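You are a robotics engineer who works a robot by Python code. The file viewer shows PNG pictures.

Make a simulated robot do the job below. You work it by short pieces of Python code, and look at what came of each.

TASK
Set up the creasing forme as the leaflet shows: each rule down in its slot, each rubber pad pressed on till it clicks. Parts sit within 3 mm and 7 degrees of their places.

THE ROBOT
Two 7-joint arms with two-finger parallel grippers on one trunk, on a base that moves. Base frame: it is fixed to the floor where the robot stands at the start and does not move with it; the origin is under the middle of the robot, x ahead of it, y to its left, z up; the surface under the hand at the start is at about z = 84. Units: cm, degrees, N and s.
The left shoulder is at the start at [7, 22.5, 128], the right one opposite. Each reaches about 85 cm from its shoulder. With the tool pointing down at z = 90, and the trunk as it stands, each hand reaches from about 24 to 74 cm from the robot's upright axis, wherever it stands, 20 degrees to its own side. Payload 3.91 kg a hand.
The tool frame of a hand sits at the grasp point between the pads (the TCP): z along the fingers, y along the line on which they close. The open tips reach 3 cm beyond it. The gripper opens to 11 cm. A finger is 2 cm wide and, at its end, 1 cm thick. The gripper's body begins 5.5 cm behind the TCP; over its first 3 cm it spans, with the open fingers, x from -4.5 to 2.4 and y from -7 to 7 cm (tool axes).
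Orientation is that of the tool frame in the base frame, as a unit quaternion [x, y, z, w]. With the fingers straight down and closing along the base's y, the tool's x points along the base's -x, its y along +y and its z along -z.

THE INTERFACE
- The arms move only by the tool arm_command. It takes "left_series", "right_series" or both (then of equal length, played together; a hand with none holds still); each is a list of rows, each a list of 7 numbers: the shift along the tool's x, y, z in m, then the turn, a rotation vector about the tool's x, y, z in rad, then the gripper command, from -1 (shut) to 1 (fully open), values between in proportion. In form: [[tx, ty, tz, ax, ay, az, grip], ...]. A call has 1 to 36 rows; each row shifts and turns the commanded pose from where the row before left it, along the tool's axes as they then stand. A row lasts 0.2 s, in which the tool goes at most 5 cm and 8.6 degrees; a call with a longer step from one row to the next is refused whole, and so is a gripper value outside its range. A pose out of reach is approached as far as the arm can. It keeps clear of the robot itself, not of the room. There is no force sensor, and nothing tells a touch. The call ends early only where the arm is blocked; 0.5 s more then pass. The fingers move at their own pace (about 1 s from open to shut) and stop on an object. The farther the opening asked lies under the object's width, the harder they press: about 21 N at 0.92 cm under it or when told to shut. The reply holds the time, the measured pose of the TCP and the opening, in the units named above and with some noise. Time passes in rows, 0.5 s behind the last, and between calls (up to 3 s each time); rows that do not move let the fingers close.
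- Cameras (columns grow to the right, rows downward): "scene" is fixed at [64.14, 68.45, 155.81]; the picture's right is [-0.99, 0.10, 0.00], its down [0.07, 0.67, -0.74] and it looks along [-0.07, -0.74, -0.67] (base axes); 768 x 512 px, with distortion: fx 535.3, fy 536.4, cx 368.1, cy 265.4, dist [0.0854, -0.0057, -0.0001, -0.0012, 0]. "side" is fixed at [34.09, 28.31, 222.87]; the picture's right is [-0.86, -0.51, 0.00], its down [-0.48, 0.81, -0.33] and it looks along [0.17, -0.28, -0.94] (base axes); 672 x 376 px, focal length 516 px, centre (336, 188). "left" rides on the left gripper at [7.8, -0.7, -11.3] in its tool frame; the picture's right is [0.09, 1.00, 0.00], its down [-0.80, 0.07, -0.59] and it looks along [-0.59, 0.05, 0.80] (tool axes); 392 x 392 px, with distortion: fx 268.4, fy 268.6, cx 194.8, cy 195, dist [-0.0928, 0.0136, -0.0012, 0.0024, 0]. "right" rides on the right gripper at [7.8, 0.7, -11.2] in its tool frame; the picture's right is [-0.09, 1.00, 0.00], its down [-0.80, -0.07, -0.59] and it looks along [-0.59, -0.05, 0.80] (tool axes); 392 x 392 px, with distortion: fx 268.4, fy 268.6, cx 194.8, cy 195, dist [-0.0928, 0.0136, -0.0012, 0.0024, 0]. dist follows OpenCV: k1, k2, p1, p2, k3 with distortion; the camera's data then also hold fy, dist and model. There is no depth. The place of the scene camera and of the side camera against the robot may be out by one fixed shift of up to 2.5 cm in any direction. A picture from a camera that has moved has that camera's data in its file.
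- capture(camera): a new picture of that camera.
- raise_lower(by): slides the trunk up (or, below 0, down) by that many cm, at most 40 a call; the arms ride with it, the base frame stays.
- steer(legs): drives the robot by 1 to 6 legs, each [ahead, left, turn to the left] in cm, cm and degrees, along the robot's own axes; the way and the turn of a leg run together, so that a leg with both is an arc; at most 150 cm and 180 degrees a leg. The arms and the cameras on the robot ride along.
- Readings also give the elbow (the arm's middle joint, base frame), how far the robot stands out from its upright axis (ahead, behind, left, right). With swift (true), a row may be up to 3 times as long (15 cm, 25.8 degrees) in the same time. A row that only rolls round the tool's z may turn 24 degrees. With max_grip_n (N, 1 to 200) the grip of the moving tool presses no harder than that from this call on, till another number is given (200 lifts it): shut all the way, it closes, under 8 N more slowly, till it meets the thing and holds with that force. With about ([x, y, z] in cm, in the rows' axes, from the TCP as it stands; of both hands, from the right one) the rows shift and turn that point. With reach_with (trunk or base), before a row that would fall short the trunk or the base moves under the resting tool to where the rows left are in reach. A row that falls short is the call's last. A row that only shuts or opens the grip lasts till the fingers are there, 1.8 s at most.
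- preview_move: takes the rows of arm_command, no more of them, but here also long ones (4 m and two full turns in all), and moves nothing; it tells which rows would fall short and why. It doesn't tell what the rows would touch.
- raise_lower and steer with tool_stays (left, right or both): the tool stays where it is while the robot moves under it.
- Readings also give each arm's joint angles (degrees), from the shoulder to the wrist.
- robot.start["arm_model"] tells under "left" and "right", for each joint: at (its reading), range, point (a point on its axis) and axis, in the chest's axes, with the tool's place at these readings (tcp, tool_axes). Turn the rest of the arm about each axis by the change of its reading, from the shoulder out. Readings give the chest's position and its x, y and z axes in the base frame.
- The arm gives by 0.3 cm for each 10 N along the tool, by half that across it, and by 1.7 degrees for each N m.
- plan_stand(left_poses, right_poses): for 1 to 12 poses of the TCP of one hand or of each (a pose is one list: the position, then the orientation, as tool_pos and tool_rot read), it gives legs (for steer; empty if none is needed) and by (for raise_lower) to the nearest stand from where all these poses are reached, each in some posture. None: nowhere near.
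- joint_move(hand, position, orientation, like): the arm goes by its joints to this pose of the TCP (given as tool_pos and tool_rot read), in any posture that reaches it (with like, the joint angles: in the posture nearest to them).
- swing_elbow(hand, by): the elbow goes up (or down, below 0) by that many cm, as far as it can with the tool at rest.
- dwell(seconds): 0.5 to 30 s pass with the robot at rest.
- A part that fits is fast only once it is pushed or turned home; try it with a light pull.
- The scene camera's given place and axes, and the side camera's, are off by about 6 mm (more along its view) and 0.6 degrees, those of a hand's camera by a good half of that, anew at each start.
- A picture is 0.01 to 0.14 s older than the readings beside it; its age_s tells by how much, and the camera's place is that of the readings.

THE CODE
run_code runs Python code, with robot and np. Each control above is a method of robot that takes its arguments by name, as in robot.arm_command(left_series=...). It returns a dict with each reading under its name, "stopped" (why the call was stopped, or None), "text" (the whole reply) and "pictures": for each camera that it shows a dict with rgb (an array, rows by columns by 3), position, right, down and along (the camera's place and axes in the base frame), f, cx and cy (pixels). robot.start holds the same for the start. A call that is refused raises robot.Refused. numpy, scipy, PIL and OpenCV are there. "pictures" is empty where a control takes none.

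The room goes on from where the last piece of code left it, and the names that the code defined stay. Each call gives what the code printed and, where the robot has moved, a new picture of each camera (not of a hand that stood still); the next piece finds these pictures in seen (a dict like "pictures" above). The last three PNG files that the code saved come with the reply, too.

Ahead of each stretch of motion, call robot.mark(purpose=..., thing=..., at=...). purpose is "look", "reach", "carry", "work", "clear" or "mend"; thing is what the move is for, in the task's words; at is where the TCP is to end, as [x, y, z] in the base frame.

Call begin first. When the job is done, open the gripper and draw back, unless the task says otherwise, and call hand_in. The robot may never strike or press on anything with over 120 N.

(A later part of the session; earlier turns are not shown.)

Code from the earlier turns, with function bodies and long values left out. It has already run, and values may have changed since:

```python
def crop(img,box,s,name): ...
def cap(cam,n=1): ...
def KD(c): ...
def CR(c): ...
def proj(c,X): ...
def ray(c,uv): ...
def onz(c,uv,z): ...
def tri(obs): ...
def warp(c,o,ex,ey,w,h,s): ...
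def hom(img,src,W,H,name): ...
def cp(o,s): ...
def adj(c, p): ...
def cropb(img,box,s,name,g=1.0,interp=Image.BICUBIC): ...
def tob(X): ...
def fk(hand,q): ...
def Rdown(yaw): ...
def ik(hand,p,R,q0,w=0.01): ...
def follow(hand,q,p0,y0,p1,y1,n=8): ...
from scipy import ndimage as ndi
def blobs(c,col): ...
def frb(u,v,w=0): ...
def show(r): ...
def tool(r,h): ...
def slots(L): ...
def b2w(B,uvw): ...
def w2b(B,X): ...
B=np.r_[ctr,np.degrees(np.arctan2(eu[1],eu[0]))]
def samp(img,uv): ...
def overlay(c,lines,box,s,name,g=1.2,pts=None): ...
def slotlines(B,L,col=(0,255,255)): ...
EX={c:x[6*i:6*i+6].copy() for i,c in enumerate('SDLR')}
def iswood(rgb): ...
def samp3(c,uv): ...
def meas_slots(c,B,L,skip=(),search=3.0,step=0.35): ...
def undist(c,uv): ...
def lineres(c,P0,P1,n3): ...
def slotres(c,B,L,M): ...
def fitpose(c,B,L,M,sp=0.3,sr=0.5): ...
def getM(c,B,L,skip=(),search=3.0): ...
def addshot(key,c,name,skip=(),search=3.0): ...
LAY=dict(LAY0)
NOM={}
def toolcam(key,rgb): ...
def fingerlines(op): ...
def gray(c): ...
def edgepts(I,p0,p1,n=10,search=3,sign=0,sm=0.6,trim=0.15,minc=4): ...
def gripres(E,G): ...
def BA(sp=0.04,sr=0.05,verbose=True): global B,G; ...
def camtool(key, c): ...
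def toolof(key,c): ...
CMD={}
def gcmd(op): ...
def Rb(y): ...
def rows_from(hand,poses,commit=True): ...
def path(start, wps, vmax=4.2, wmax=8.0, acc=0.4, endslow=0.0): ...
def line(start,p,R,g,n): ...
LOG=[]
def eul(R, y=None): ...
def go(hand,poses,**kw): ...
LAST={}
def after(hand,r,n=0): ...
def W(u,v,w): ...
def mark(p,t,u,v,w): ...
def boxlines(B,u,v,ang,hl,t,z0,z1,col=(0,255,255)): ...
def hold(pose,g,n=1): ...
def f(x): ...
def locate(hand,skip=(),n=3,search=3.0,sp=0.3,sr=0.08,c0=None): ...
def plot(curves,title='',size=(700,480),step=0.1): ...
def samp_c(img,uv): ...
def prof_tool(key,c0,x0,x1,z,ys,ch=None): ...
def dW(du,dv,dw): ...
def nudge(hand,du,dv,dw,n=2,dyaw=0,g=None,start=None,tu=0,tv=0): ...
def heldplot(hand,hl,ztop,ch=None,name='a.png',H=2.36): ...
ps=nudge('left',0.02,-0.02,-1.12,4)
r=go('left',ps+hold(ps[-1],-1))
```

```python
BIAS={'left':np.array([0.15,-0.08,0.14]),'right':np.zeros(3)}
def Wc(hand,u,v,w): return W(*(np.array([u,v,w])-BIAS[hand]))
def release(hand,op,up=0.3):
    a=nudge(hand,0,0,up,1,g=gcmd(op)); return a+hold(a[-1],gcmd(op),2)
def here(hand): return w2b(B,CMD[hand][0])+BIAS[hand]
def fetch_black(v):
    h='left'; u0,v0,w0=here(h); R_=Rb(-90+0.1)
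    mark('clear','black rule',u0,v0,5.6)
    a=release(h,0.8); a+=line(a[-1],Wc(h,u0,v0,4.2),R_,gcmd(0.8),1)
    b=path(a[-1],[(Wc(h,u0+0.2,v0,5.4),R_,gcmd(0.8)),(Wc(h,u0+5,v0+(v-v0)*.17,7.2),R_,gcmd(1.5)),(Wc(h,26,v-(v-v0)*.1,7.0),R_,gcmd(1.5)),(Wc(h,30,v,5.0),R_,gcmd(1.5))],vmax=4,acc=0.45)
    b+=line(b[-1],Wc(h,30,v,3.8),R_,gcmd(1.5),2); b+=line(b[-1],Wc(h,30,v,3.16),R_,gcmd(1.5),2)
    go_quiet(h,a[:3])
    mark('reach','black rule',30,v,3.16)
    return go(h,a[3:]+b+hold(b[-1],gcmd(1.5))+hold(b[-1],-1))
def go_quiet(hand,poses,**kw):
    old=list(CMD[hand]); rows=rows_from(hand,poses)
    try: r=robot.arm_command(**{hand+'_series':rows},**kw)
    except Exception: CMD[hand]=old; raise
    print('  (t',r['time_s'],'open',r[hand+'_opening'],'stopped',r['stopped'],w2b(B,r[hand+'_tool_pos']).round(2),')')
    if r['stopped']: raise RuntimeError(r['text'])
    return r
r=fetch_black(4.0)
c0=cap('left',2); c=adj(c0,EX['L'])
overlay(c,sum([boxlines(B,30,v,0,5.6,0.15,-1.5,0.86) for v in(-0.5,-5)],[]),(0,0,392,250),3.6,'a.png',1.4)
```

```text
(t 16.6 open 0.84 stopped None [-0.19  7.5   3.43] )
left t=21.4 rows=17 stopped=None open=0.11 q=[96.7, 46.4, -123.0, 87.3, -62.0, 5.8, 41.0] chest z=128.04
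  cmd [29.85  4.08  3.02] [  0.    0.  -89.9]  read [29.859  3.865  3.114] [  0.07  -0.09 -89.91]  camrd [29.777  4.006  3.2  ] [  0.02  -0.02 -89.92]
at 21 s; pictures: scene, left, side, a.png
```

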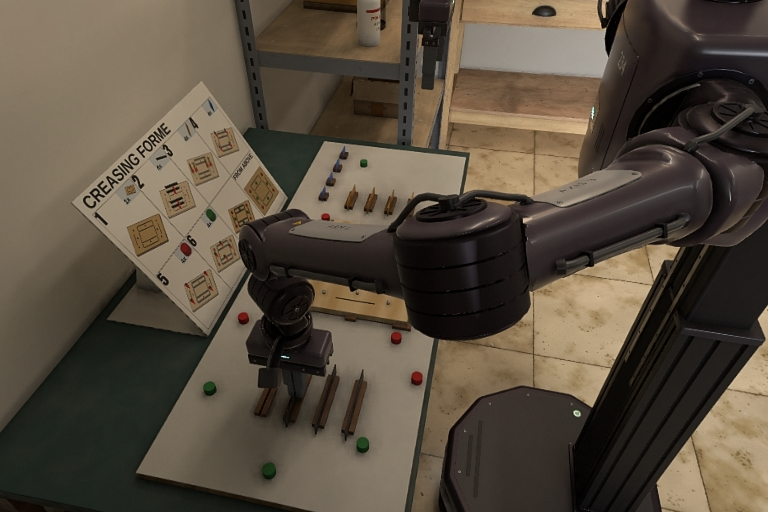

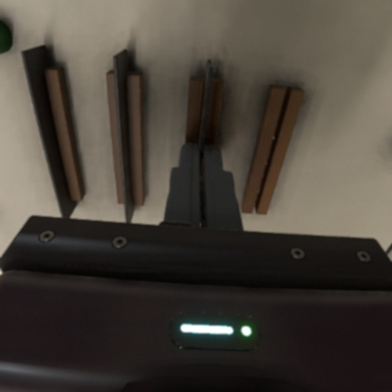

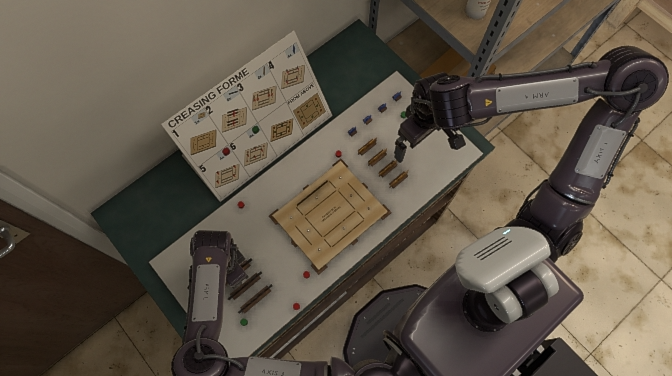

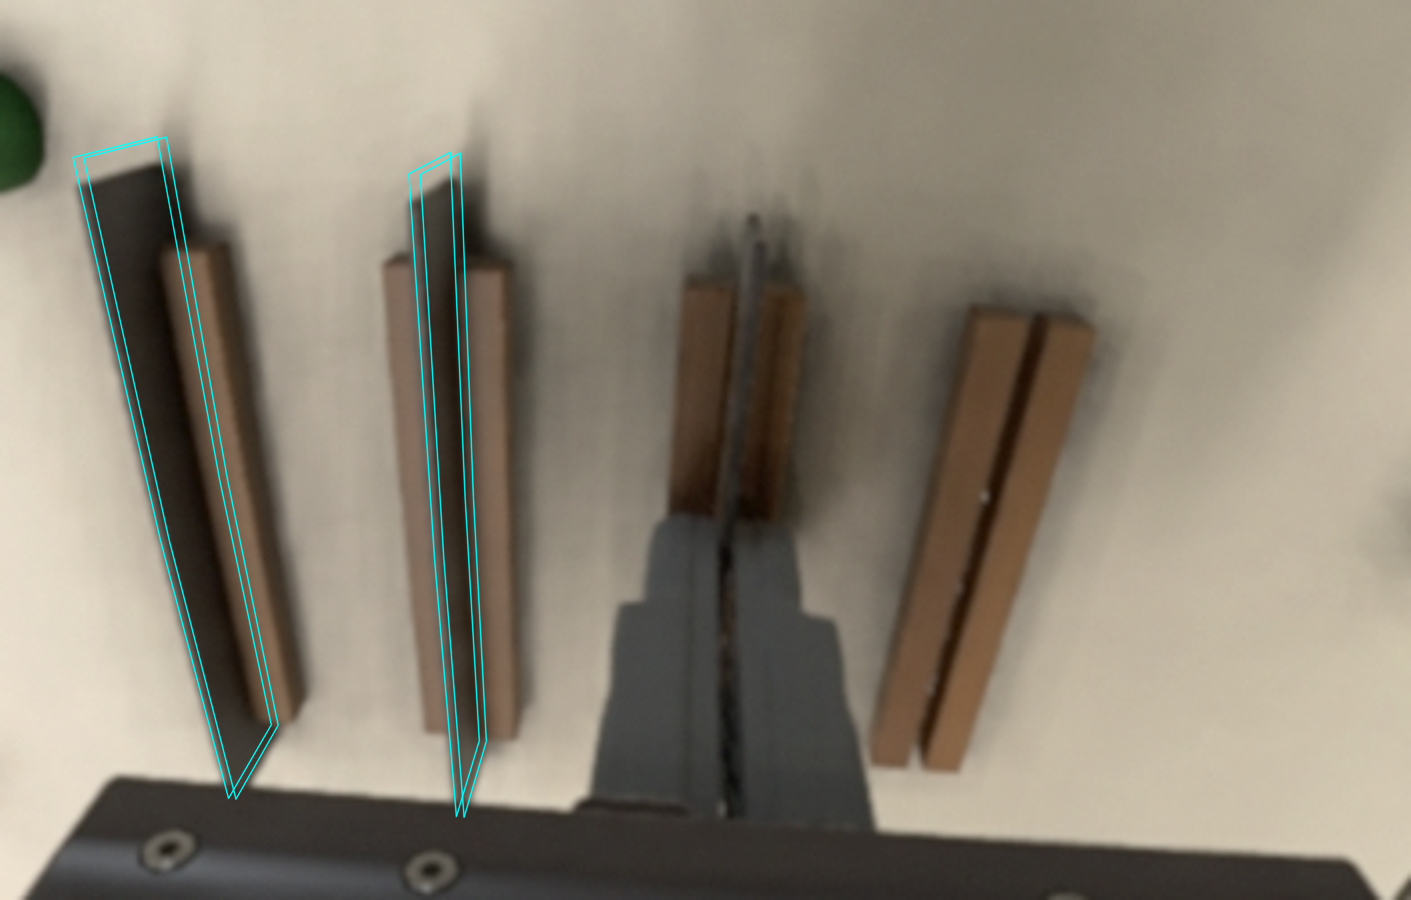

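```python
def toolpt(key,uv,z):
    return onz(adj(NOM[key],EX[key]),uv,z)[0]
def held(hand,hl,ztop,c0=None,ch=None,sgn=1,x_rng=0.6):
    key=hand[0].upper(); c0=c0 or LAST[hand]['c0']; tc=toolcam(key,c0['rgb']); I=c0['f32'].mean(2) if ch is None else c0['f32']@np.array(ch,float)
    ys=np.linspace(-.2,.25,91); out=[]
    for x0 in np.linspace(hl-.7,min(2.3,hl-.7),4):
        g=np.gradient(prof_tool(key,c0,x0-.4,x0,ztop,ys,ch))*sgn; a=ys[np.argmin(np.where((ys>-.13)&(ys<.04),g,9e9))]; b=ys[np.argmax(np.where((ys>.0)&(ys<.2),g,-9e9))]; out.append((x0-.2,a,b))
    out=np.array(out); xs=np.linspace(hl-x_rng,hl+x_rng,241); pr=np.mean([samp_c(I,proj(tc,np.c_[xs,0*xs+y,0*xs+ztop])) for y in(0.02,0.05)],0); g=np.gradient(pr)*sgn
    pk=[i for i in range(1,240) if g[i]>g[i-1] and g[i]>=g[i+1] and g[i]>0.2*g.max()]
    print('  held y edges',out[:,1].round(3),out[:,2].round(3),'mid',out[:,1:].mean(1).round(3),'end cands',[(round(xs[i],3),round(g[i]*200)) for i in pk])
held('left',5.5,2.37,c0)
def carry_black(v0,v1,du,zb):
    h='left'; R_=CMD[h][1]; mark('carry','black rule',du,v1,zb-1.2)
    ps=path(CMD[h],[(Wc(h,30,v0,5.2),R_,-1),(Wc(h,25,v0+(v1-v0)*.15,7.4),R_,-1),(Wc(h,4,v1-(v1-v0)*.1,7.0),R_,-1),(Wc(h,du,v1,zb+0.8),R_,-1)],vmax=3.6,acc=0.3)
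    ps+=line(ps[-1],Wc(h,du,v1,zb+0.3),R_,-1,2)
    return go(h,ps+hold(ps[-1],-1,2))
print(toolpt('L',[210.6,66.3],2.37))
```

```text
held y edges [-0.03  -0.03  -0.025 -0.06 ] [0.13  0.115 0.13  0.04 ] mid [ 0.05   0.042  0.053 -0.01 ] end cands [(np.float64(5.34), 211), (np.float64(5.49), 50), (np.float64(5.58), 130), (np.float64(5.655), 137), (np.float64(5.795), 108), (np.float64(5.91), 64), (np.float64(6.02), 50)]
[5.35486862 0.02188543 2.37      ]
at 21 s; pictures: none, as the robot has not moved
```

```python
r=carry_black(4.0,3.975,0.25,4.73)
c2=locate('left',skip=('kF1','kF2')); held('left',5.4,2.37); heldplot('left',5.4,2.37)
```

```text
left t=25.5 rows=16 stopped=None open=0.11 q=[90.9, 5.3, -111.6, 73.1, -69.5, 6.9, 69.0] chest z=128.26
  cmd [0.1   4.055 4.89 ] [  0.    0.  -89.9]  read [0.058 4.062 5.094] [  0.07  -0.09 -89.91]  camrd [0.218 4.086 5.227] [  0.06   0.13 -89.86]
  vis [0.148 4.129 5.093] [  0.18  -0.03 -89.96] free [0.142 4.137 5.094] [  0.23  -0.08 -89.98] e [ 0.08  0.01  0.15  0.13 -0.18 -0.01] res 0.12 {'kN1': 31, 'kN2': 28, 'bL1': 19, 'bR1': 15, 'lFL': 5, 'lNL': 7, 'lNR': 7}
  held y edges [-0.06  -0.055 -0.05  -0.05 ] [0.11  0.115 0.105 0.105] mid [0.025 0.03  0.027 0.027] end cands [(np.float64(5.34), 281), (np.float64(5.555), 104), (np.float64(5.675), 84), (np.float64(5.83), 70), (np.float64(5.965), 61)]
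at 26 s; pictures: scene, left, side, a.png
```

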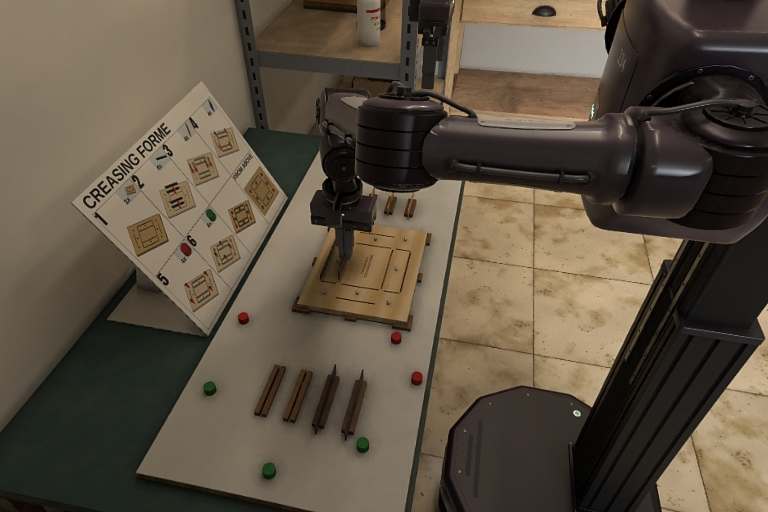

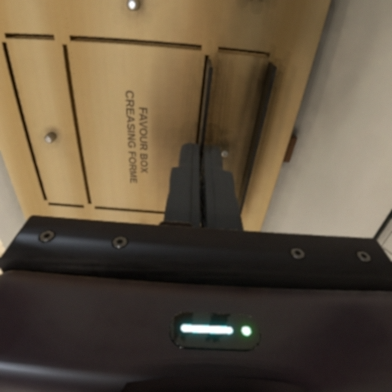

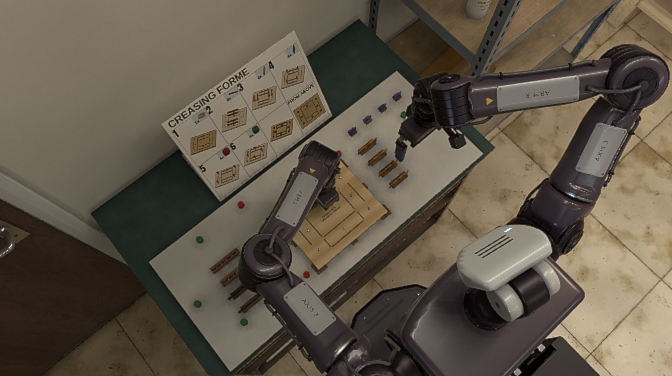

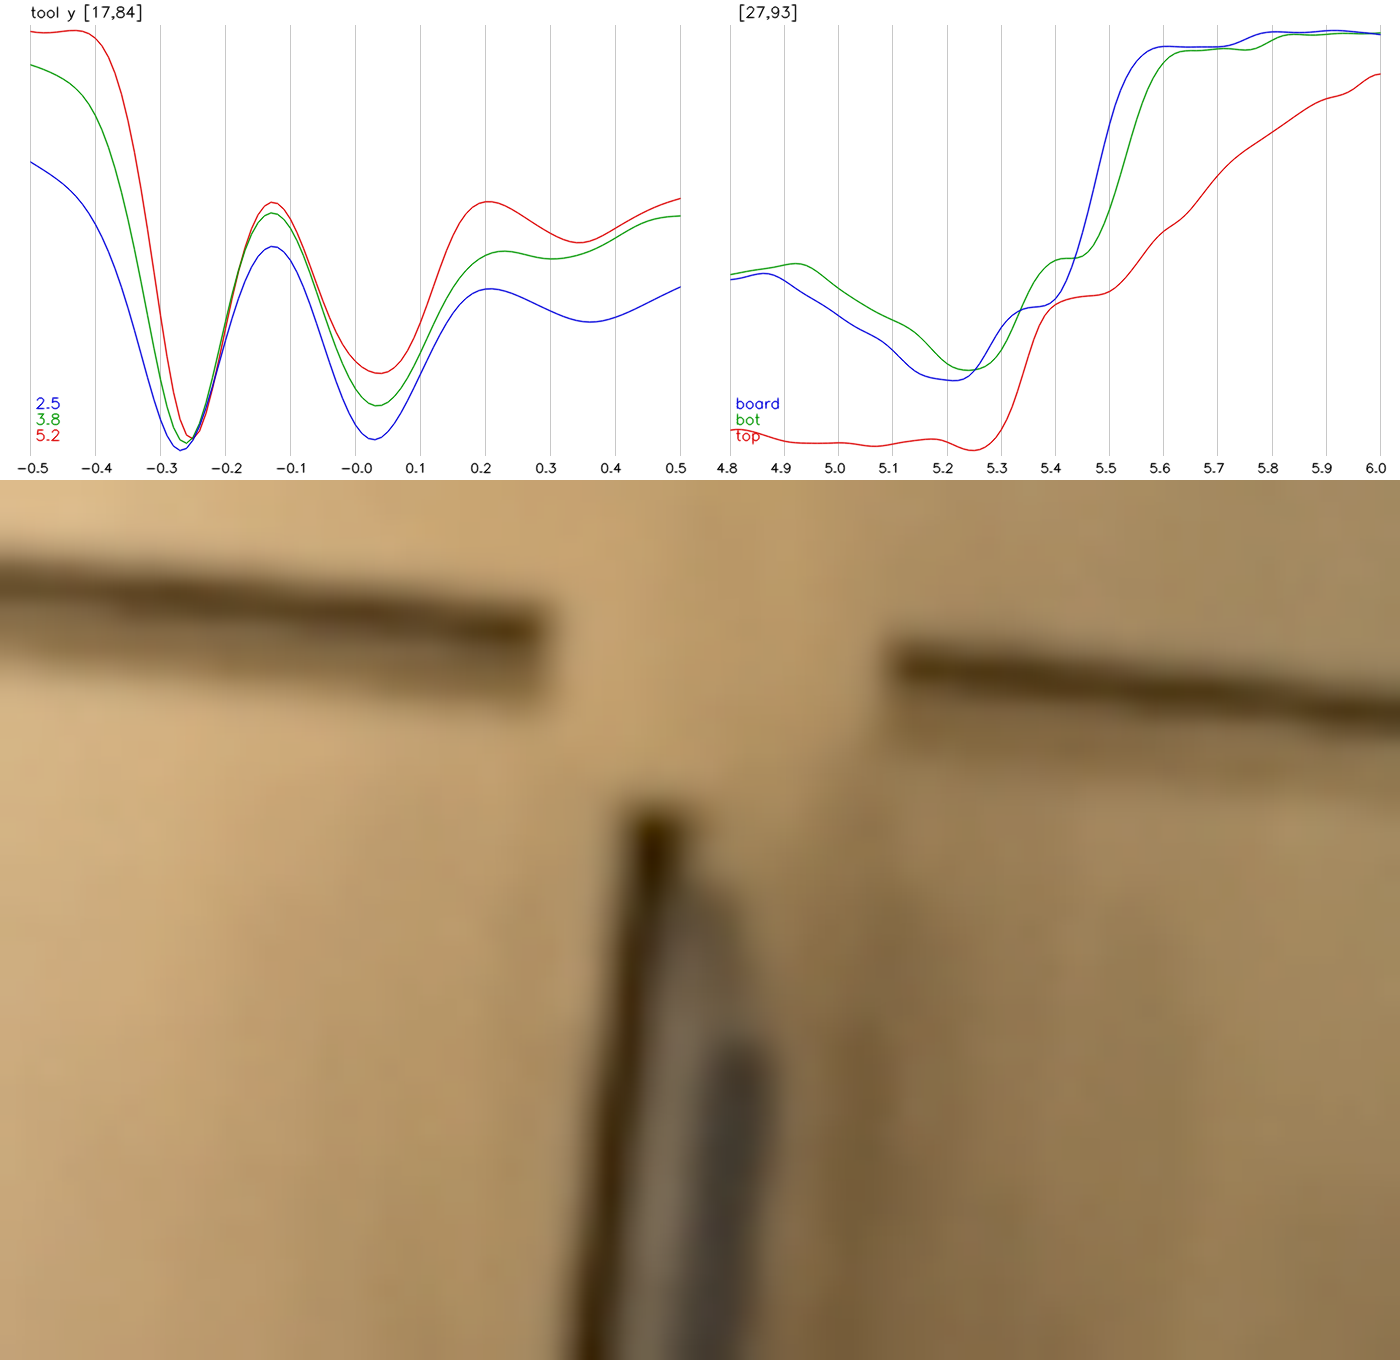

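```python
from scipy.special import erf
SIG={'L':0.9,'R':0.55,'S':0.55,'D':0.55}
def refine(c,key,m,Bx=None,seg=3):
    # matched filter on short stretches of each slot: wall and floor may differ in shade
    Bx=B if Bx is None else Bx; I=(c['f32'] if 'f32' in c else c['rgb'].astype(np.float32))[...,:2].sum(2); Ic=ndi.spline_filter(I,3); S=slots(LAY); out={}; cb=w2b(Bx,c['position'])
    for n,v in m.items():
        mm,d,h=S[n]; nr=np.array([-d[1],d[0]]); off=(cb[:2]-mm)@nr; ww=min(0.25,(abs(off)+0.125)*1.2/(cb[2]+1.2)); res=[]
        ts=v[:,4]
        for i in range(0,max(1,len(ts)-seg+1),seg):
            t=ts[i:i+seg]
            if np.ptp(t)>0.36*seg: continue
            P0=mm+d*t.mean(); q=proj(c,b2w(Bx,[P0,P0+0.05*d,P0+0.05*nr])); tg=q[1]-q[0]; tg/=np.linalg.norm(tg); sc=abs((q[2]-q[0])@[-tg[1],tg[0]])*20; sg=SIG[key]/sc
            ys=np.linspace(-1,1,61)*(0.125+3.3*sg+0.03); tt=np.linspace(t.min()-.12,t.max()+.12,12)
            uv=proj(c,b2w(Bx,(mm+tt[:,None,None]*d+ys[None,:,None]*nr).reshape(-1,2))); pr=ndi.map_coordinates(Ic,[uv[:,1],uv[:,0]],order=3,prefilter=False,mode='nearest').reshape(12,-1).mean(0)
            box=lambda a,b:0.5*(erf((ys-a)/sg/2**.5)-erf((ys-b)/sg/2**.5)); es=[]; os_=np.linspace(-1,1,41)*max(0.06,0.8/sc)
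            for o in os_:
                A=[np.ones(61),ys,box(o-.125,o+.125)]
                if ww<0.22 and sc>10: A.append(box(o-.125+ww,o+.125) if off>0 else box(o-.125,o+.125-ww))
                A=np.array(A).T; es.append(np.sum((A@np.linalg.lstsq(A,pr,rcond=None)[0]-pr)**2))
            j=int(np.argmin(es))
            if j in(0,40): continue
            o=os_[j]+(os_[1]-os_[0])*0.5*(es[j-1]-es[j+1])/(es[j-1]-2*es[j]+es[j+1]); rel=np.sqrt(es[j]/61)/np.ptp(pr)
            if rel<0.07: res.append(np.r_[proj(c,b2w(Bx,P0+o*nr))[0],o,rel,t.mean()])
        if res: out[n]=np.array(res)
    return out
def locate(hand,skip=(),n=3,search=3.0,sp=0.3,sr=0.1,c0=None,store=True):
    key=hand[0].upper(); c0=c0 or cap(hand,n); c=adj(c0,EX[key]); M,m,c2=getM(c,B,LAY,skip,search)
    m=refine(c2,key,m); M={k:undist(c,v[:,:2]) for k,v in m.items()}
    e=fitpose(c,B,LAY,M,sp,sr); c2=adj(c,e); ef=fitpose(c,B,LAY,M,2,2)
    p,R=camtool(key,c2); pf,Rf=camtool(key,adj(c,ef))
    print('  vis',w2b(B,p).round(3),eul(R).round(2),'free',w2b(B,pf).round(3),eul(Rf).round(2),'e',e.round(2),'res',np.std(slotres(c2,B,LAY,M)).round(3),{k:len(v) for k,v in M.items()})
    if store: LAST[hand].update(c0=c0,c2=c2,M=M,m=m,vis=(p,R),visf=(pf,Rf),cf=adj(c,ef))
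    return c2
for h,l in LOG:
    if 'c0' in l: locate('left',skip=('kF2',) if l is not LAST['left'] else ('kF2','kF1'),c0=l['c0'],store=l is LAST['left'])
ps=nudge('left',0.085,-0.15,-0.2,2); r=go('left',ps+hold(ps[-1],-1))
c2=locate('left',skip=('kF1','kF2')); heldplot('left',5.4,2.37)
```

```text
vis [-0.037  7.571  5.26 ] [ -0.11   0.03 -90.09] free [-0.037  7.575  5.249] [ -0.12  -0.03 -90.09] e [ 0.04  0.07  0.01  0.02 -0.06 -0.06] res 0.057 {'kF1': 10, 'kN1': 10, 'bL1': 6, 'bR1': 6, 'lFL': 2, 'lNR': 2}
  vis [0.318 7.577 5.128] [ -0.07   0.12 -90.08] free [0.317 7.579 5.124] [ -0.07   0.1  -90.09] e [-0.01  0.01 -0.09  0.01 -0.08  0.04] res 0.035 {'kF1': 7, 'kN1': 10, 'bL1': 6, 'bR1': 6, 'lFL': 2, 'lNR': 2}
  vis [0.291 7.564 5.093] [ -0.06   0.14 -90.1 ] free [0.29  7.566 5.09 ] [ -0.06   0.12 -90.11] e [-0.03 -0.02 -0.06  0.01 -0.07  0.05] res 0.034 {'kF1': 7, 'kN1': 10, 'bL1': 6, 'bR1': 6, 'lFL': 2, 'lNR': 2}
  vis [0.116 7.604 4.99 ] [ -0.04   0.09 -90.13] free [0.114 7.605 4.991] [ -0.03   0.09 -90.13] e [-0.06 -0.07 -0.05  0.02 -0.05  0.08] res 0.062 {'kF1': 8, 'kN1': 9, 'bL1': 6, 'bR1': 6, 'lFL': 2, 'lNR': 2}
  vis [0.05  7.642 4.432] [  0.01   0.01 -90.06] free [0.049 7.648 4.418] [ -0.    -0.06 -90.07] e [ 0.12 -0.05 -0.11  0.02 -0.07 -0.11] res 0.099 {'kF1': 6, 'kN1': 8, 'bL1': 6, 'bR1': 6, 'lFL': 2, 'lNR': 2}
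  vis [0.103 7.605 3.57 ] [ -0.09   0.34 -90.09] free [0.126 7.579 3.736] [ -0.17   1.04 -90.03] e [ 0.02 -0.16 -0.12 -0.02  0.01  0.04] res 0.045 {'kF1': 4, 'kN1': 6, 'bL1': 5, 'lFL': 2, 'lNR': 1}
  vis [0.179 4.128 5.106] [  0.09   0.01 -89.89] free [0.178 4.133 5.102] [  0.1   -0.03 -89.9 ] e [ 0.07 -0.03  0.12  0.04 -0.11 -0.04] res 0.036 {'kN1': 10, 'kN2': 9, 'bL1': 6, 'bR1': 5, 'lFL': 1, 'lNL': 2, 'lNR': 2}
left t=26.2 rows=3 stopped=None open=0.11 q=[90.7, 5.5, -111.7, 73.3, -69.3, 6.6, 69.1] chest z=128.26
  cmd [0.185 3.905 4.69 ] [  0.    0.  -89.9]  read [0.    3.796 4.724] [  0.09   0.07 -89.91]  camrd [0.209 4.064 4.862] [  0.01  -0.02 -89.81]
  vis [0.332 4.006 4.872] [  0.05  -0.07 -89.89] free [0.331 4.009 4.87 ] [  0.06  -0.09 -89.89] e [-0.03 -0.09 -0.08  0.04 -0.08  0.03] res 0.043 {'kN1': 10, 'kN2': 9, 'bL1': 6, 'bR1': 4, 'lFL': 2, 'lNL': 2, 'lNR': 2}
at 26 s; pictures: scene, side, a.png
```

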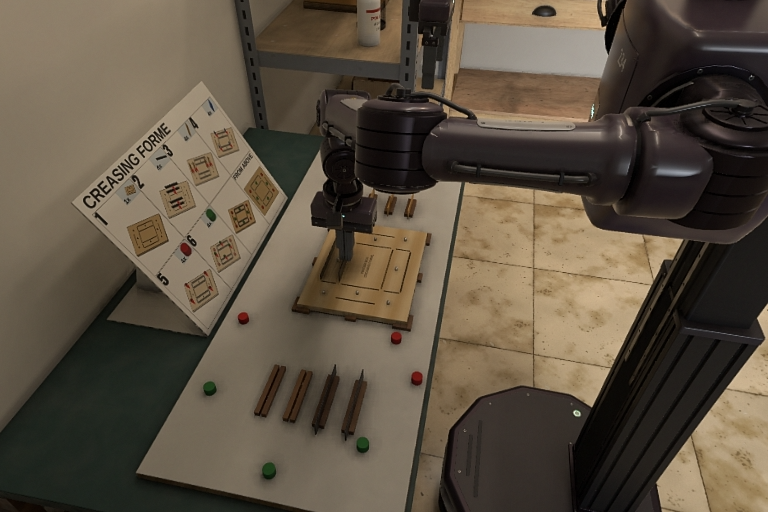

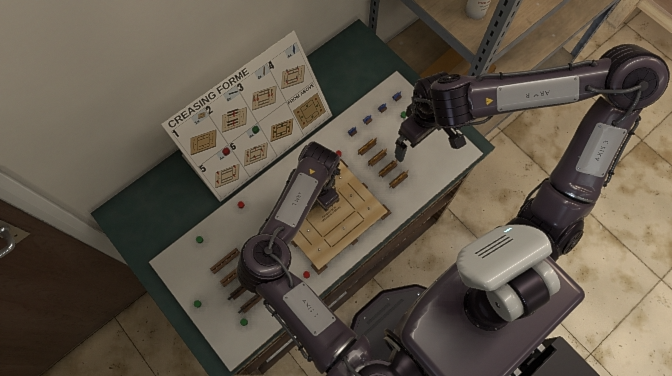

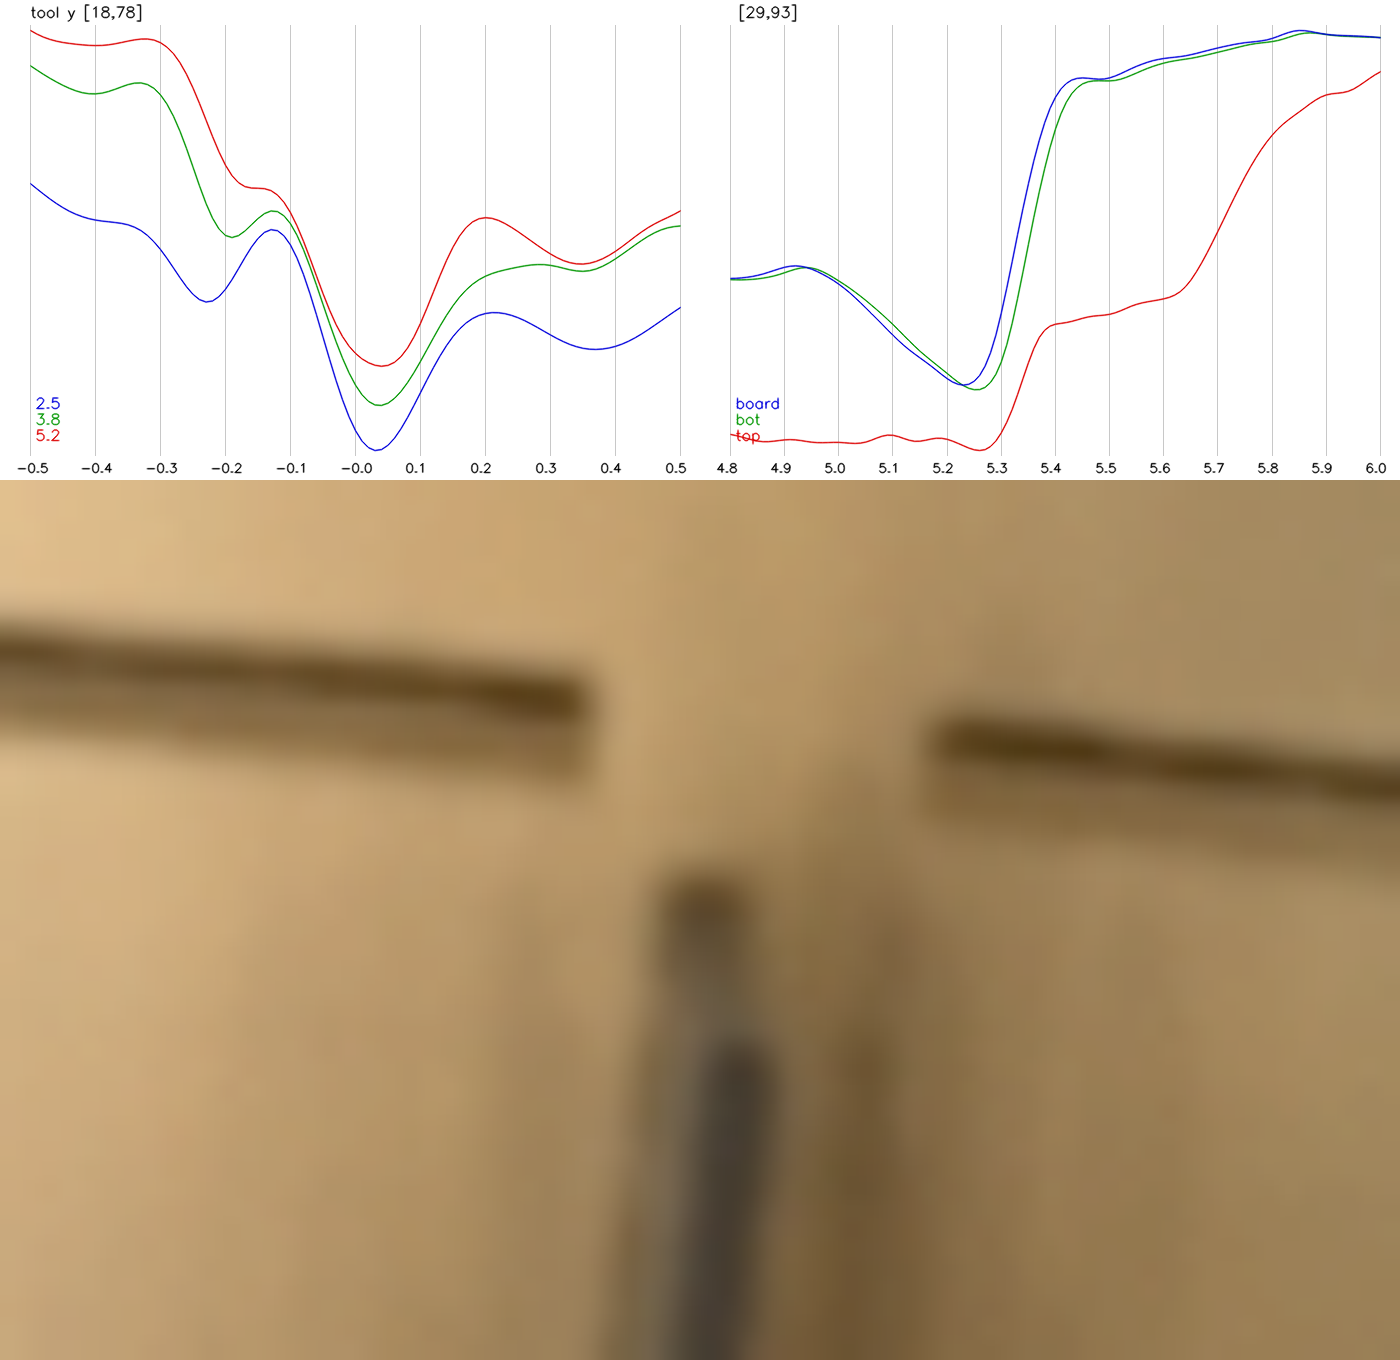

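```python
def visb(hand): return w2b(B,LAST[hand]['vis'][0])
def insert(hand,du,dv,zb,skip,dyaw=0,thing='rule',depth=0.42):
    w=visb(hand)[2]; gap=w-zb
    a=nudge(hand,du,dv,-max(0,gap-0.12),2 if gap>0.2 else 1,dyaw=dyaw); a+=nudge(hand,0,0,-(min(gap,0.12)+depth+0.05),3,start=a[-1])
    go(hand,a); locate(hand,skip=skip,n=2); w2=visb(hand)[2]; print('  depth',round(zb-w2,3))
    return zb-w2>depth-0.17
def seat(hand,zb,skip,thing,over=0.25,du=0,dv=0):
    u,v,w=visb(hand); mark('work',thing,u,v,zb-1.2)
    go(hand,nudge(hand,du,dv,-(w-(zb-1.2))-over,3)); locate(hand,skip=skip,n=2); print('  seated depth',round(zb-visb(hand)[2],3))
sk=('kF1','kF2')
ok=insert('left',-0.07,-0.035,4.73,sk); held('left',5.4,2.37)
if ok: seat('left',4.73,sk,'black rule'); held('left',5.4,2.37)
heldplot('left',5.4,2.37)
```

```text
left t=27.4 rows=4 stopped=None open=0.11 q=[90.0, 5.4, -112.0, 73.2, -68.7, 5.9, 69.0] chest z=128.36
  cmd [0.115 3.87  4.078] [  0.    0.  -89.9]  read [0.098 3.805 4.144] [ -0.07   0.09 -89.84]  camrd [0.128 3.953 4.227] [  0.07   0.13 -89.76]
  vis [0.301 3.958 4.261] [  0.1    0.22 -89.94] free [0.32  3.961 4.389] [  0.04   0.61 -89.9 ] e [ 0.03 -0.11 -0.13  0.03 -0.04  0.2 ] res 0.031 {'kN1': 10, 'kN2': 8, 'bL1': 6, 'lFL': 1, 'lNL': 2}
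  depth 0.469
  held y edges [-0.07  -0.055 -0.05  -0.05 ] [0.12  0.125 0.115 0.105] mid [0.025 0.035 0.032 0.027] end cands [(np.float64(5.345), 182), (np.float64(5.63), 239), (np.float64(5.825), 69), (np.float64(5.96), 66)]
left t=28.2 rows=3 stopped=None open=0.11 q=[91.1, 4.7, -114.2, 73.2, -67.0, 7.6, 70.0] chest z=127.73
  cmd [0.115 3.87  3.097] [  0.    0.  -89.9]  read [0.006 3.783 3.404] [  0.     0.   -89.84]  camrd [0.098 3.975 3.559] [ -0.11   0.05 -89.85]
  vis [0.295 3.971 3.561] [  0.08   0.13 -90.  ] free [0.325 3.986 3.768] [  0.02   0.76 -89.93] e [ 0.02 -0.11 -0.12  0.18 -0.01  0.17] res 0.043 {'kN1': 10, 'kN2': 7, 'bL1': 6, 'lFL': 2, 'lNL': 1}
  seated depth 1.169
  held y edges [-0.105 -0.07  -0.055 -0.045] [0.125 0.125 0.115 0.125] mid [0.01  0.027 0.03  0.04 ] end cands [(np.float64(5.34), 150), (np.float64(5.54), 293), (np.float64(5.765), 65)]
at 28 s; pictures: scene, left, side, a.png
```

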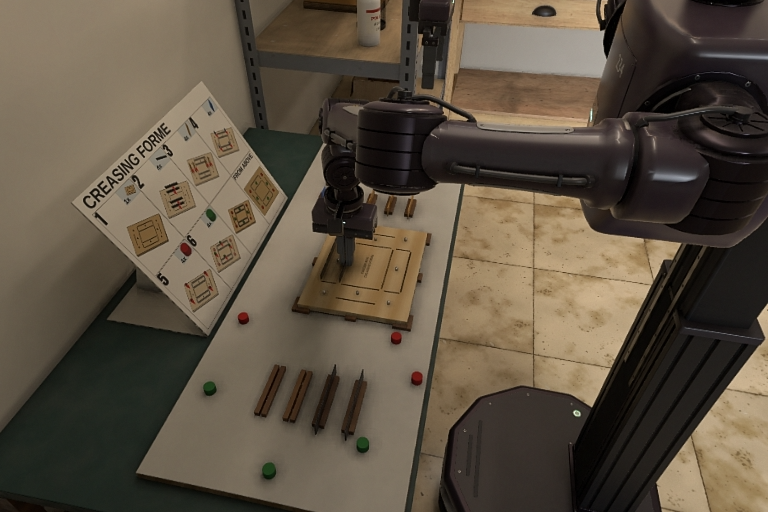

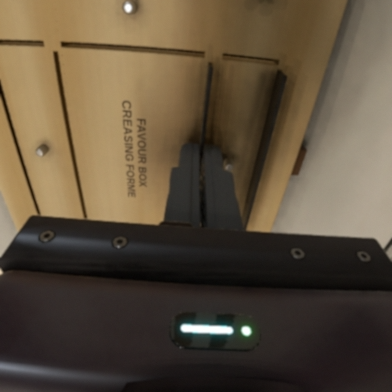

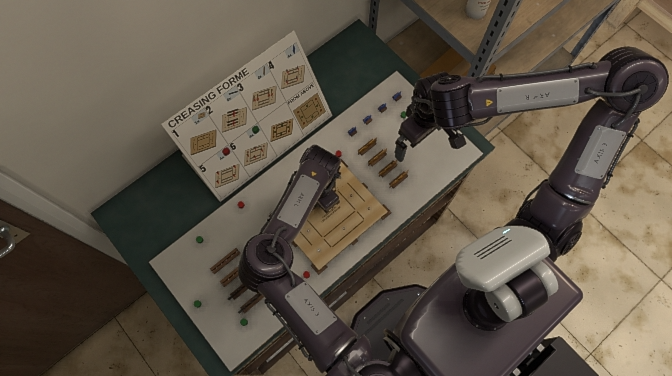

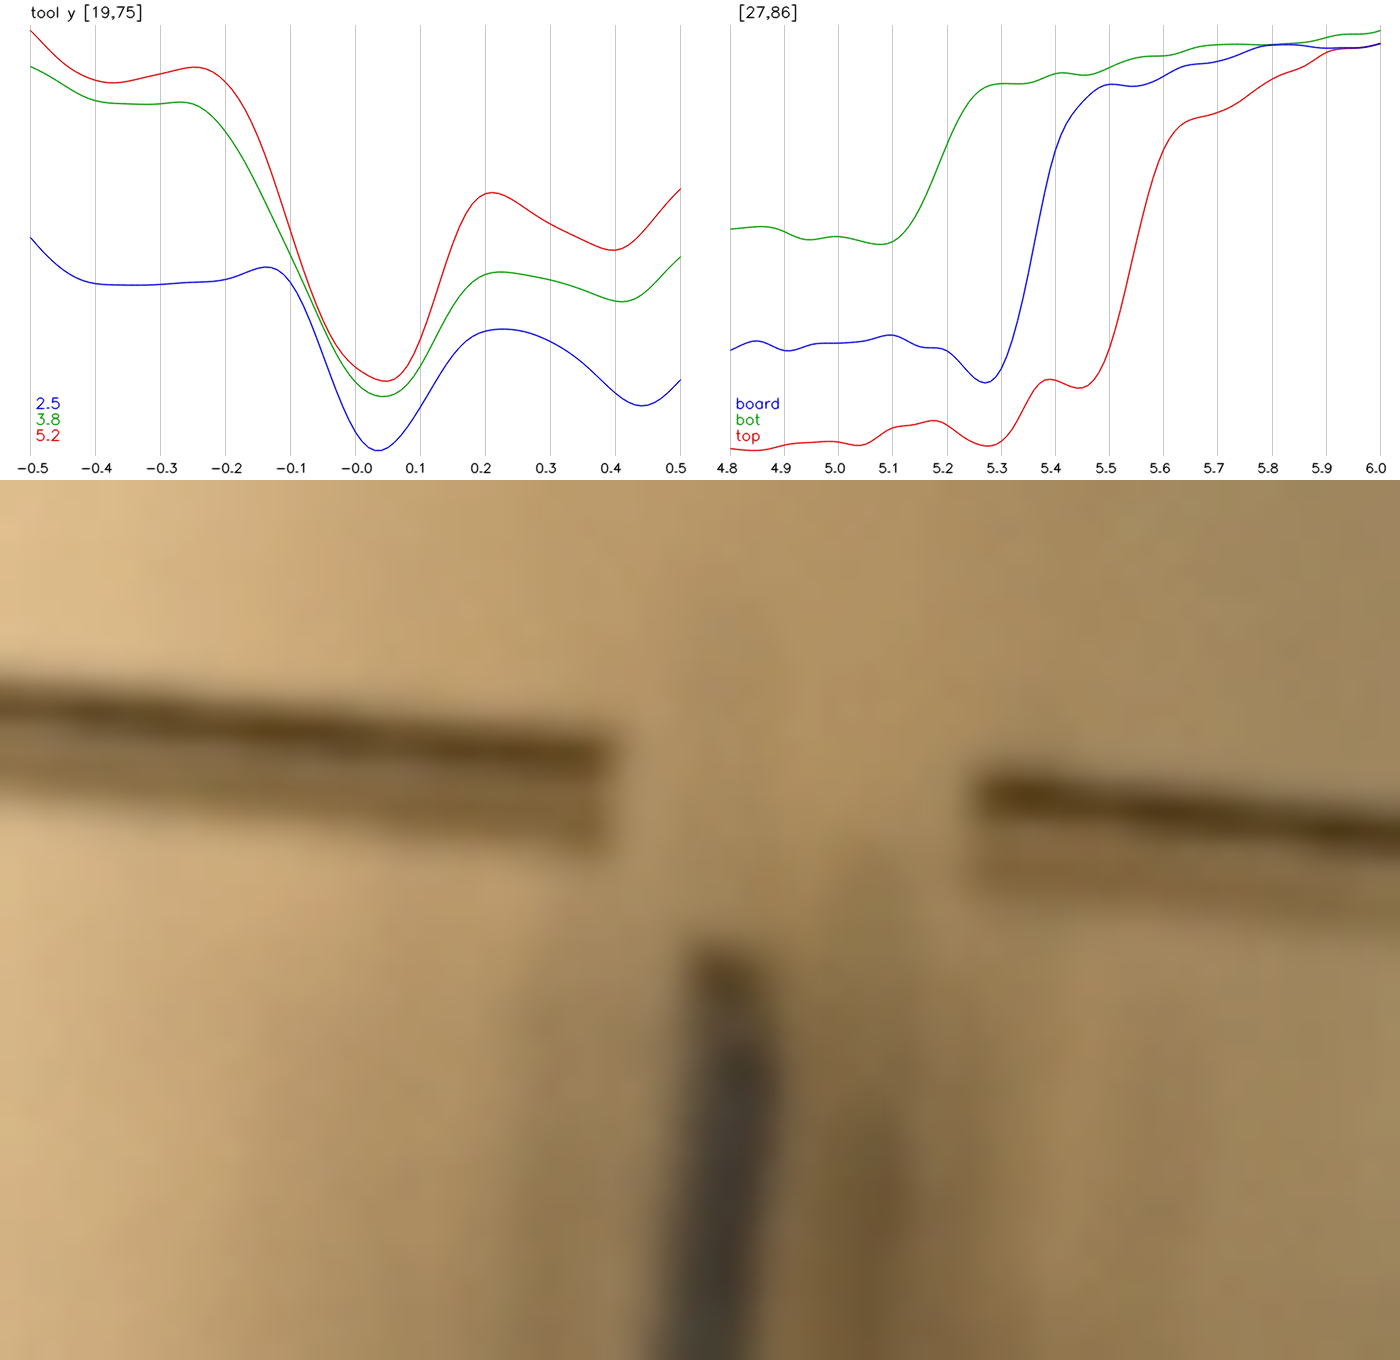

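```python
def meas_ends(c,key,skip=(),Bx=None):
    Bx=B if Bx is None else Bx; I=(c['f32'] if 'f32' in c else c['rgb'].astype(np.float32))[...,:2].sum(2); Ic=ndi.spline_filter(I,3); out={}
    sm=lambda uv: ndi.map_coordinates(Ic,[uv[:,1],uv[:,0]],order=3,prefilter=False,mode='nearest')
    for n,(m,d,h) in slots0(LAY).items():
        if n in skip: continue
        nr=np.array([-d[1],d[0]])
        for s in(-1,1):
            P0=m+s*d*h; X=b2w(Bx,P0); Y=(X[0]-c['position'])@CR(c).T
            if Y[2]<3 or np.abs(Y[:2]).max()>0.85*Y[2]: continue
            q=proj(c,X)[0]
            if not(6<q[0]<c['rgb'].shape[1]-7 and 6<q[1]<c['rgb'].shape[0]-7): continue
            ts=np.linspace(-.3,.22,53); pr=np.mean([sm(proj(c,b2w(Bx,P0+s*d*ts[:,None]+nr*k))) for k in(-.06,0,.06)],0)
            side=np.vstack([proj(c,b2w(Bx,P0+s*d*a+nr*k)) for a,k in((0.2,0),(-.15,.33),(-.15,-.33))]); col=samp3(c,side)
            if not iswood(col).all() or np.ptp(col[:,:2].sum(1))>0.2*col[:,:2].sum(1).mean(): continue
            g=np.gradient(pr); j=np.argmax(np.where(np.abs(ts)<0.15,g,-1e9))
            if pr[:8].mean()>0.75*pr[-4:].mean() or abs(ts[j])>0.135: continue
            t=ts[j]+0.01*0.5*(g[j-1]-g[j+1])/(g[j-1]-2*g[j]+g[j+1])
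            out[n+('+' if s>0 else '-')]=np.array([np.r_[proj(c,b2w(Bx,P0+s*d*t))[0],h+t,0,0]])
    return out
def meas_edges(c,key,Bx=None):
    Bx=B if Bx is None else Bx; I=(c['f32'] if 'f32' in c else c['rgb'].astype(np.float32))@np.array([1,0,-1.]); Ic=ndi.spline_filter(I,3); out={}
    sm=lambda uv: ndi.map_coordinates(Ic,[uv[:,1],uv[:,0]],order=3,prefilter=False,mode='nearest'); cb=w2b(Bx,c['position'])
    for n,m,d,tt in(('eN',(0,-10),(1,0),(-8,-6.5,-5,-3.5,-2,2,3.5,5,6.5,8)),('eF',(0,10),(1,0),(-8,-6.5,-5,-3.5,-2,2,3.5,5,6.5,8)),('eL',(12.5,0),(0,1),(-6,-4.5,-3,-2,2,3,4.5,6)),('eR',(-12.5,0),(0,1),(-6,-4.5,-3,-2,2,3,4.5,6))):
        m=np.array(m,float); d=np.array(d,float); nr=m/np.linalg.norm(m); res=[]
        if (cb[:2]-m)@nr>-0.3: continue
        for t in tt:
            P0=m+d*t; X=b2w(Bx,P0); Y=(X[0]-c['position'])@CR(c).T
            if Y[2]<3 or np.abs(Y[:2]).max()>0.85*Y[2]: continue
            q=proj(c,X)[0]
            if not(10<q[0]<c['rgb'].shape[1]-11 and 10<q[1]<c['rgb'].shape[0]-11): continue
            col=samp3(c,proj(c,b2w(Bx,[P0-nr*.4+d*k for k in(-.4,.4)]+[P0+nr*.5+d*k for k in(-.4,.4)])))
            if not iswood(col[:2]).all() or iswood(col[2:]).any() or (col[2:,0]-col[2:,2]).min()<6: continue
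            ts=np.linspace(-.35,.35,71); pr=np.mean([sm(proj(c,b2w(Bx,P0+nr*ts[:,None]+d*k))) for k in np.linspace(-.4,.4,9)],0); g=-ndi.gaussian_filter1d(pr,3,order=1,mode='nearest'); j=np.argmax(g)
            if abs(ts[j])>0.2: continue
            o=ts[j]+0.01*0.5*(g[j-1]-g[j+1])/(g[j-1]-2*g[j]+g[j+1]); res.append(np.r_[proj(c,b2w(Bx,P0+nr*o))[0],o,0,t])
        if res: out[n]=np.array(res)
    return out
slots0=slots
from collections import defaultdict
acc=defaultdict(list)
for h,l in LOG:
    if 'c0' in l:
        sk=('kF2',) if w2b(B,l['cmd'][0])[1]>6 else ('kF2','kF1')
        c2=locate('left',skip=sk,c0=l['c0'],store=False)
        for k,v in meas_ends(c2,'L',sk).items(): acc[k].append(round(v[0,2],3))
        for k,v in meas_edges(c2,'L').items(): acc[k].append(round(np.median(v[:,2]),3))
for k,v in acc.items(): print(k,np.array(v))
```

```text
vis [-0.037  7.571  5.26 ] [ -0.11   0.03 -90.09] free [-0.037  7.575  5.249] [ -0.12  -0.03 -90.09] e [ 0.04  0.07  0.01  0.02 -0.06 -0.06] res 0.057 {'kF1': 10, 'kN1': 10, 'bL1': 6, 'bR1': 6, 'lFL': 2, 'lNR': 2}
  vis [0.318 7.577 5.128] [ -0.07   0.12 -90.08] free [0.317 7.579 5.124] [ -0.07   0.1  -90.09] e [-0.01  0.01 -0.09  0.01 -0.08  0.04] res 0.035 {'kF1': 7, 'kN1': 10, 'bL1': 6, 'bR1': 6, 'lFL': 2, 'lNR': 2}
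  vis [0.291 7.564 5.093] [ -0.06   0.14 -90.1 ] free [0.29  7.566 5.09 ] [ -0.06   0.12 -90.11] e [-0.03 -0.02 -0.06  0.01 -0.07  0.05] res 0.034 {'kF1': 7, 'kN1': 10, 'bL1': 6, 'bR1': 6, 'lFL': 2, 'lNR': 2}
  vis [0.116 7.604 4.99 ] [ -0.04   0.09 -90.13] free [0.114 7.605 4.991] [ -0.03   0.09 -90.13] e [-0.06 -0.07 -0.05  0.02 -0.05  0.08] res 0.062 {'kF1': 8, 'kN1': 9, 'bL1': 6, 'bR1': 6, 'lFL': 2, 'lNR': 2}
  vis [0.05  7.642 4.432] [  0.01   0.01 -90.06] free [0.049 7.648 4.418] [ -0.    -0.06 -90.07] e [ 0.12 -0.05 -0.11  0.02 -0.07 -0.11] res 0.099 {'kF1': 6, 'kN1': 8, 'bL1': 6, 'bR1': 6, 'lFL': 2, 'lNR': 2}
  vis [0.103 7.605 3.57 ] [ -0.09   0.34 -90.09] free [0.126 7.579 3.736] [ -0.17   1.04 -90.03] e [ 0.02 -0.16 -0.12 -0.02  0.01  0.04] res 0.045 {'kF1': 4, 'kN1': 6, 'bL1': 5, 'lFL': 2, 'lNR': 1}
  vis [0.179 4.128 5.106] [  0.09   0.01 -89.89] free [0.178 4.133 5.102] [  0.1   -0.03 -89.9 ] e [ 0.07 -0.03  0.12  0.04 -0.11 -0.04] res 0.036 {'kN1': 10, 'kN2': 9, 'bL1': 6, 'bR1': 5, 'lFL': 1, 'lNL': 2, 'lNR': 2}
  vis [0.332 4.006 4.872] [  0.05  -0.07 -89.89] free [0.331 4.009 4.87 ] [  0.06  -0.09 -89.89] e [-0.03 -0.09 -0.08  0.04 -0.08  0.03] res 0.043 {'kN1': 10, 'kN2': 9, 'bL1': 6, 'bR1': 4, 'lFL': 2, 'lNL': 2, 'lNR': 2}
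  vis [0.301 3.958 4.261] [  0.1    0.22 -89.94] free [0.32  3.961 4.389] [  0.04   0.61 -89.9 ] e [ 0.03 -0.11 -0.13  0.03 -0.04  0.2 ] res 0.031 {'kN1': 10, 'kN2': 8, 'bL1': 6, 'lFL': 1, 'lNL': 2}
  vis [0.295 3.971 3.561] [  0.08   0.13 -90.  ] free [0.325 3.986 3.768] [  0.02   0.76 -89.93] e [ 0.02 -0.11 -0.12  0.18 -0.01  0.17] res 0.043 {'kN1': 10, 'kN2': 7, 'bL1': 6, 'lFL': 2, 'lNL': 1}
kF1- [5.643 5.654 5.658 5.646 5.627 5.643]
kF1+ [5.653 5.657 5.66  5.66  5.662 5.655]
kN1- [5.642 5.646 5.644 5.637 5.645 5.635 5.645 5.658]
bL1- [3.625 3.628 3.628 3.627 3.622 3.622 3.629 3.619]
bL1+ [3.657 3.658 3.657 3.655 3.662 3.653 3.67  3.679 3.685 3.679]
bR1- [3.663 3.647 3.654 3.643 3.643 3.646 3.649 3.642]
bR1+ [3.638 3.661 3.66  3.649 3.656]
lFL- [1.385 1.367 1.373 1.372 1.373 1.386 1.367 1.348 1.359]
lFL+ [1.501 1.513 1.516 1.511 1.525]
lFR- [1.389 1.395 1.388 1.379 1.379]
lNR- [1.496 1.499 1.485 1.481 1.506 1.508]
lNR+ [1.406 1.408 1.411 1.401 1.41  1.403 1.405 1.404]
eF [0.036 0.06  0.06  0.053 0.052 0.05  0.065 0.05  0.087 0.086]
kN1+ [5.651 5.646 5.646 5.644]
kN2- [5.622 5.634 5.637]
lNL+ [1.402 1.403 1.402 1.408]
eN [-0.012 -0.007 -0.017 -0.006]
at 28 s; pictures: none, as the robot has not moved
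```

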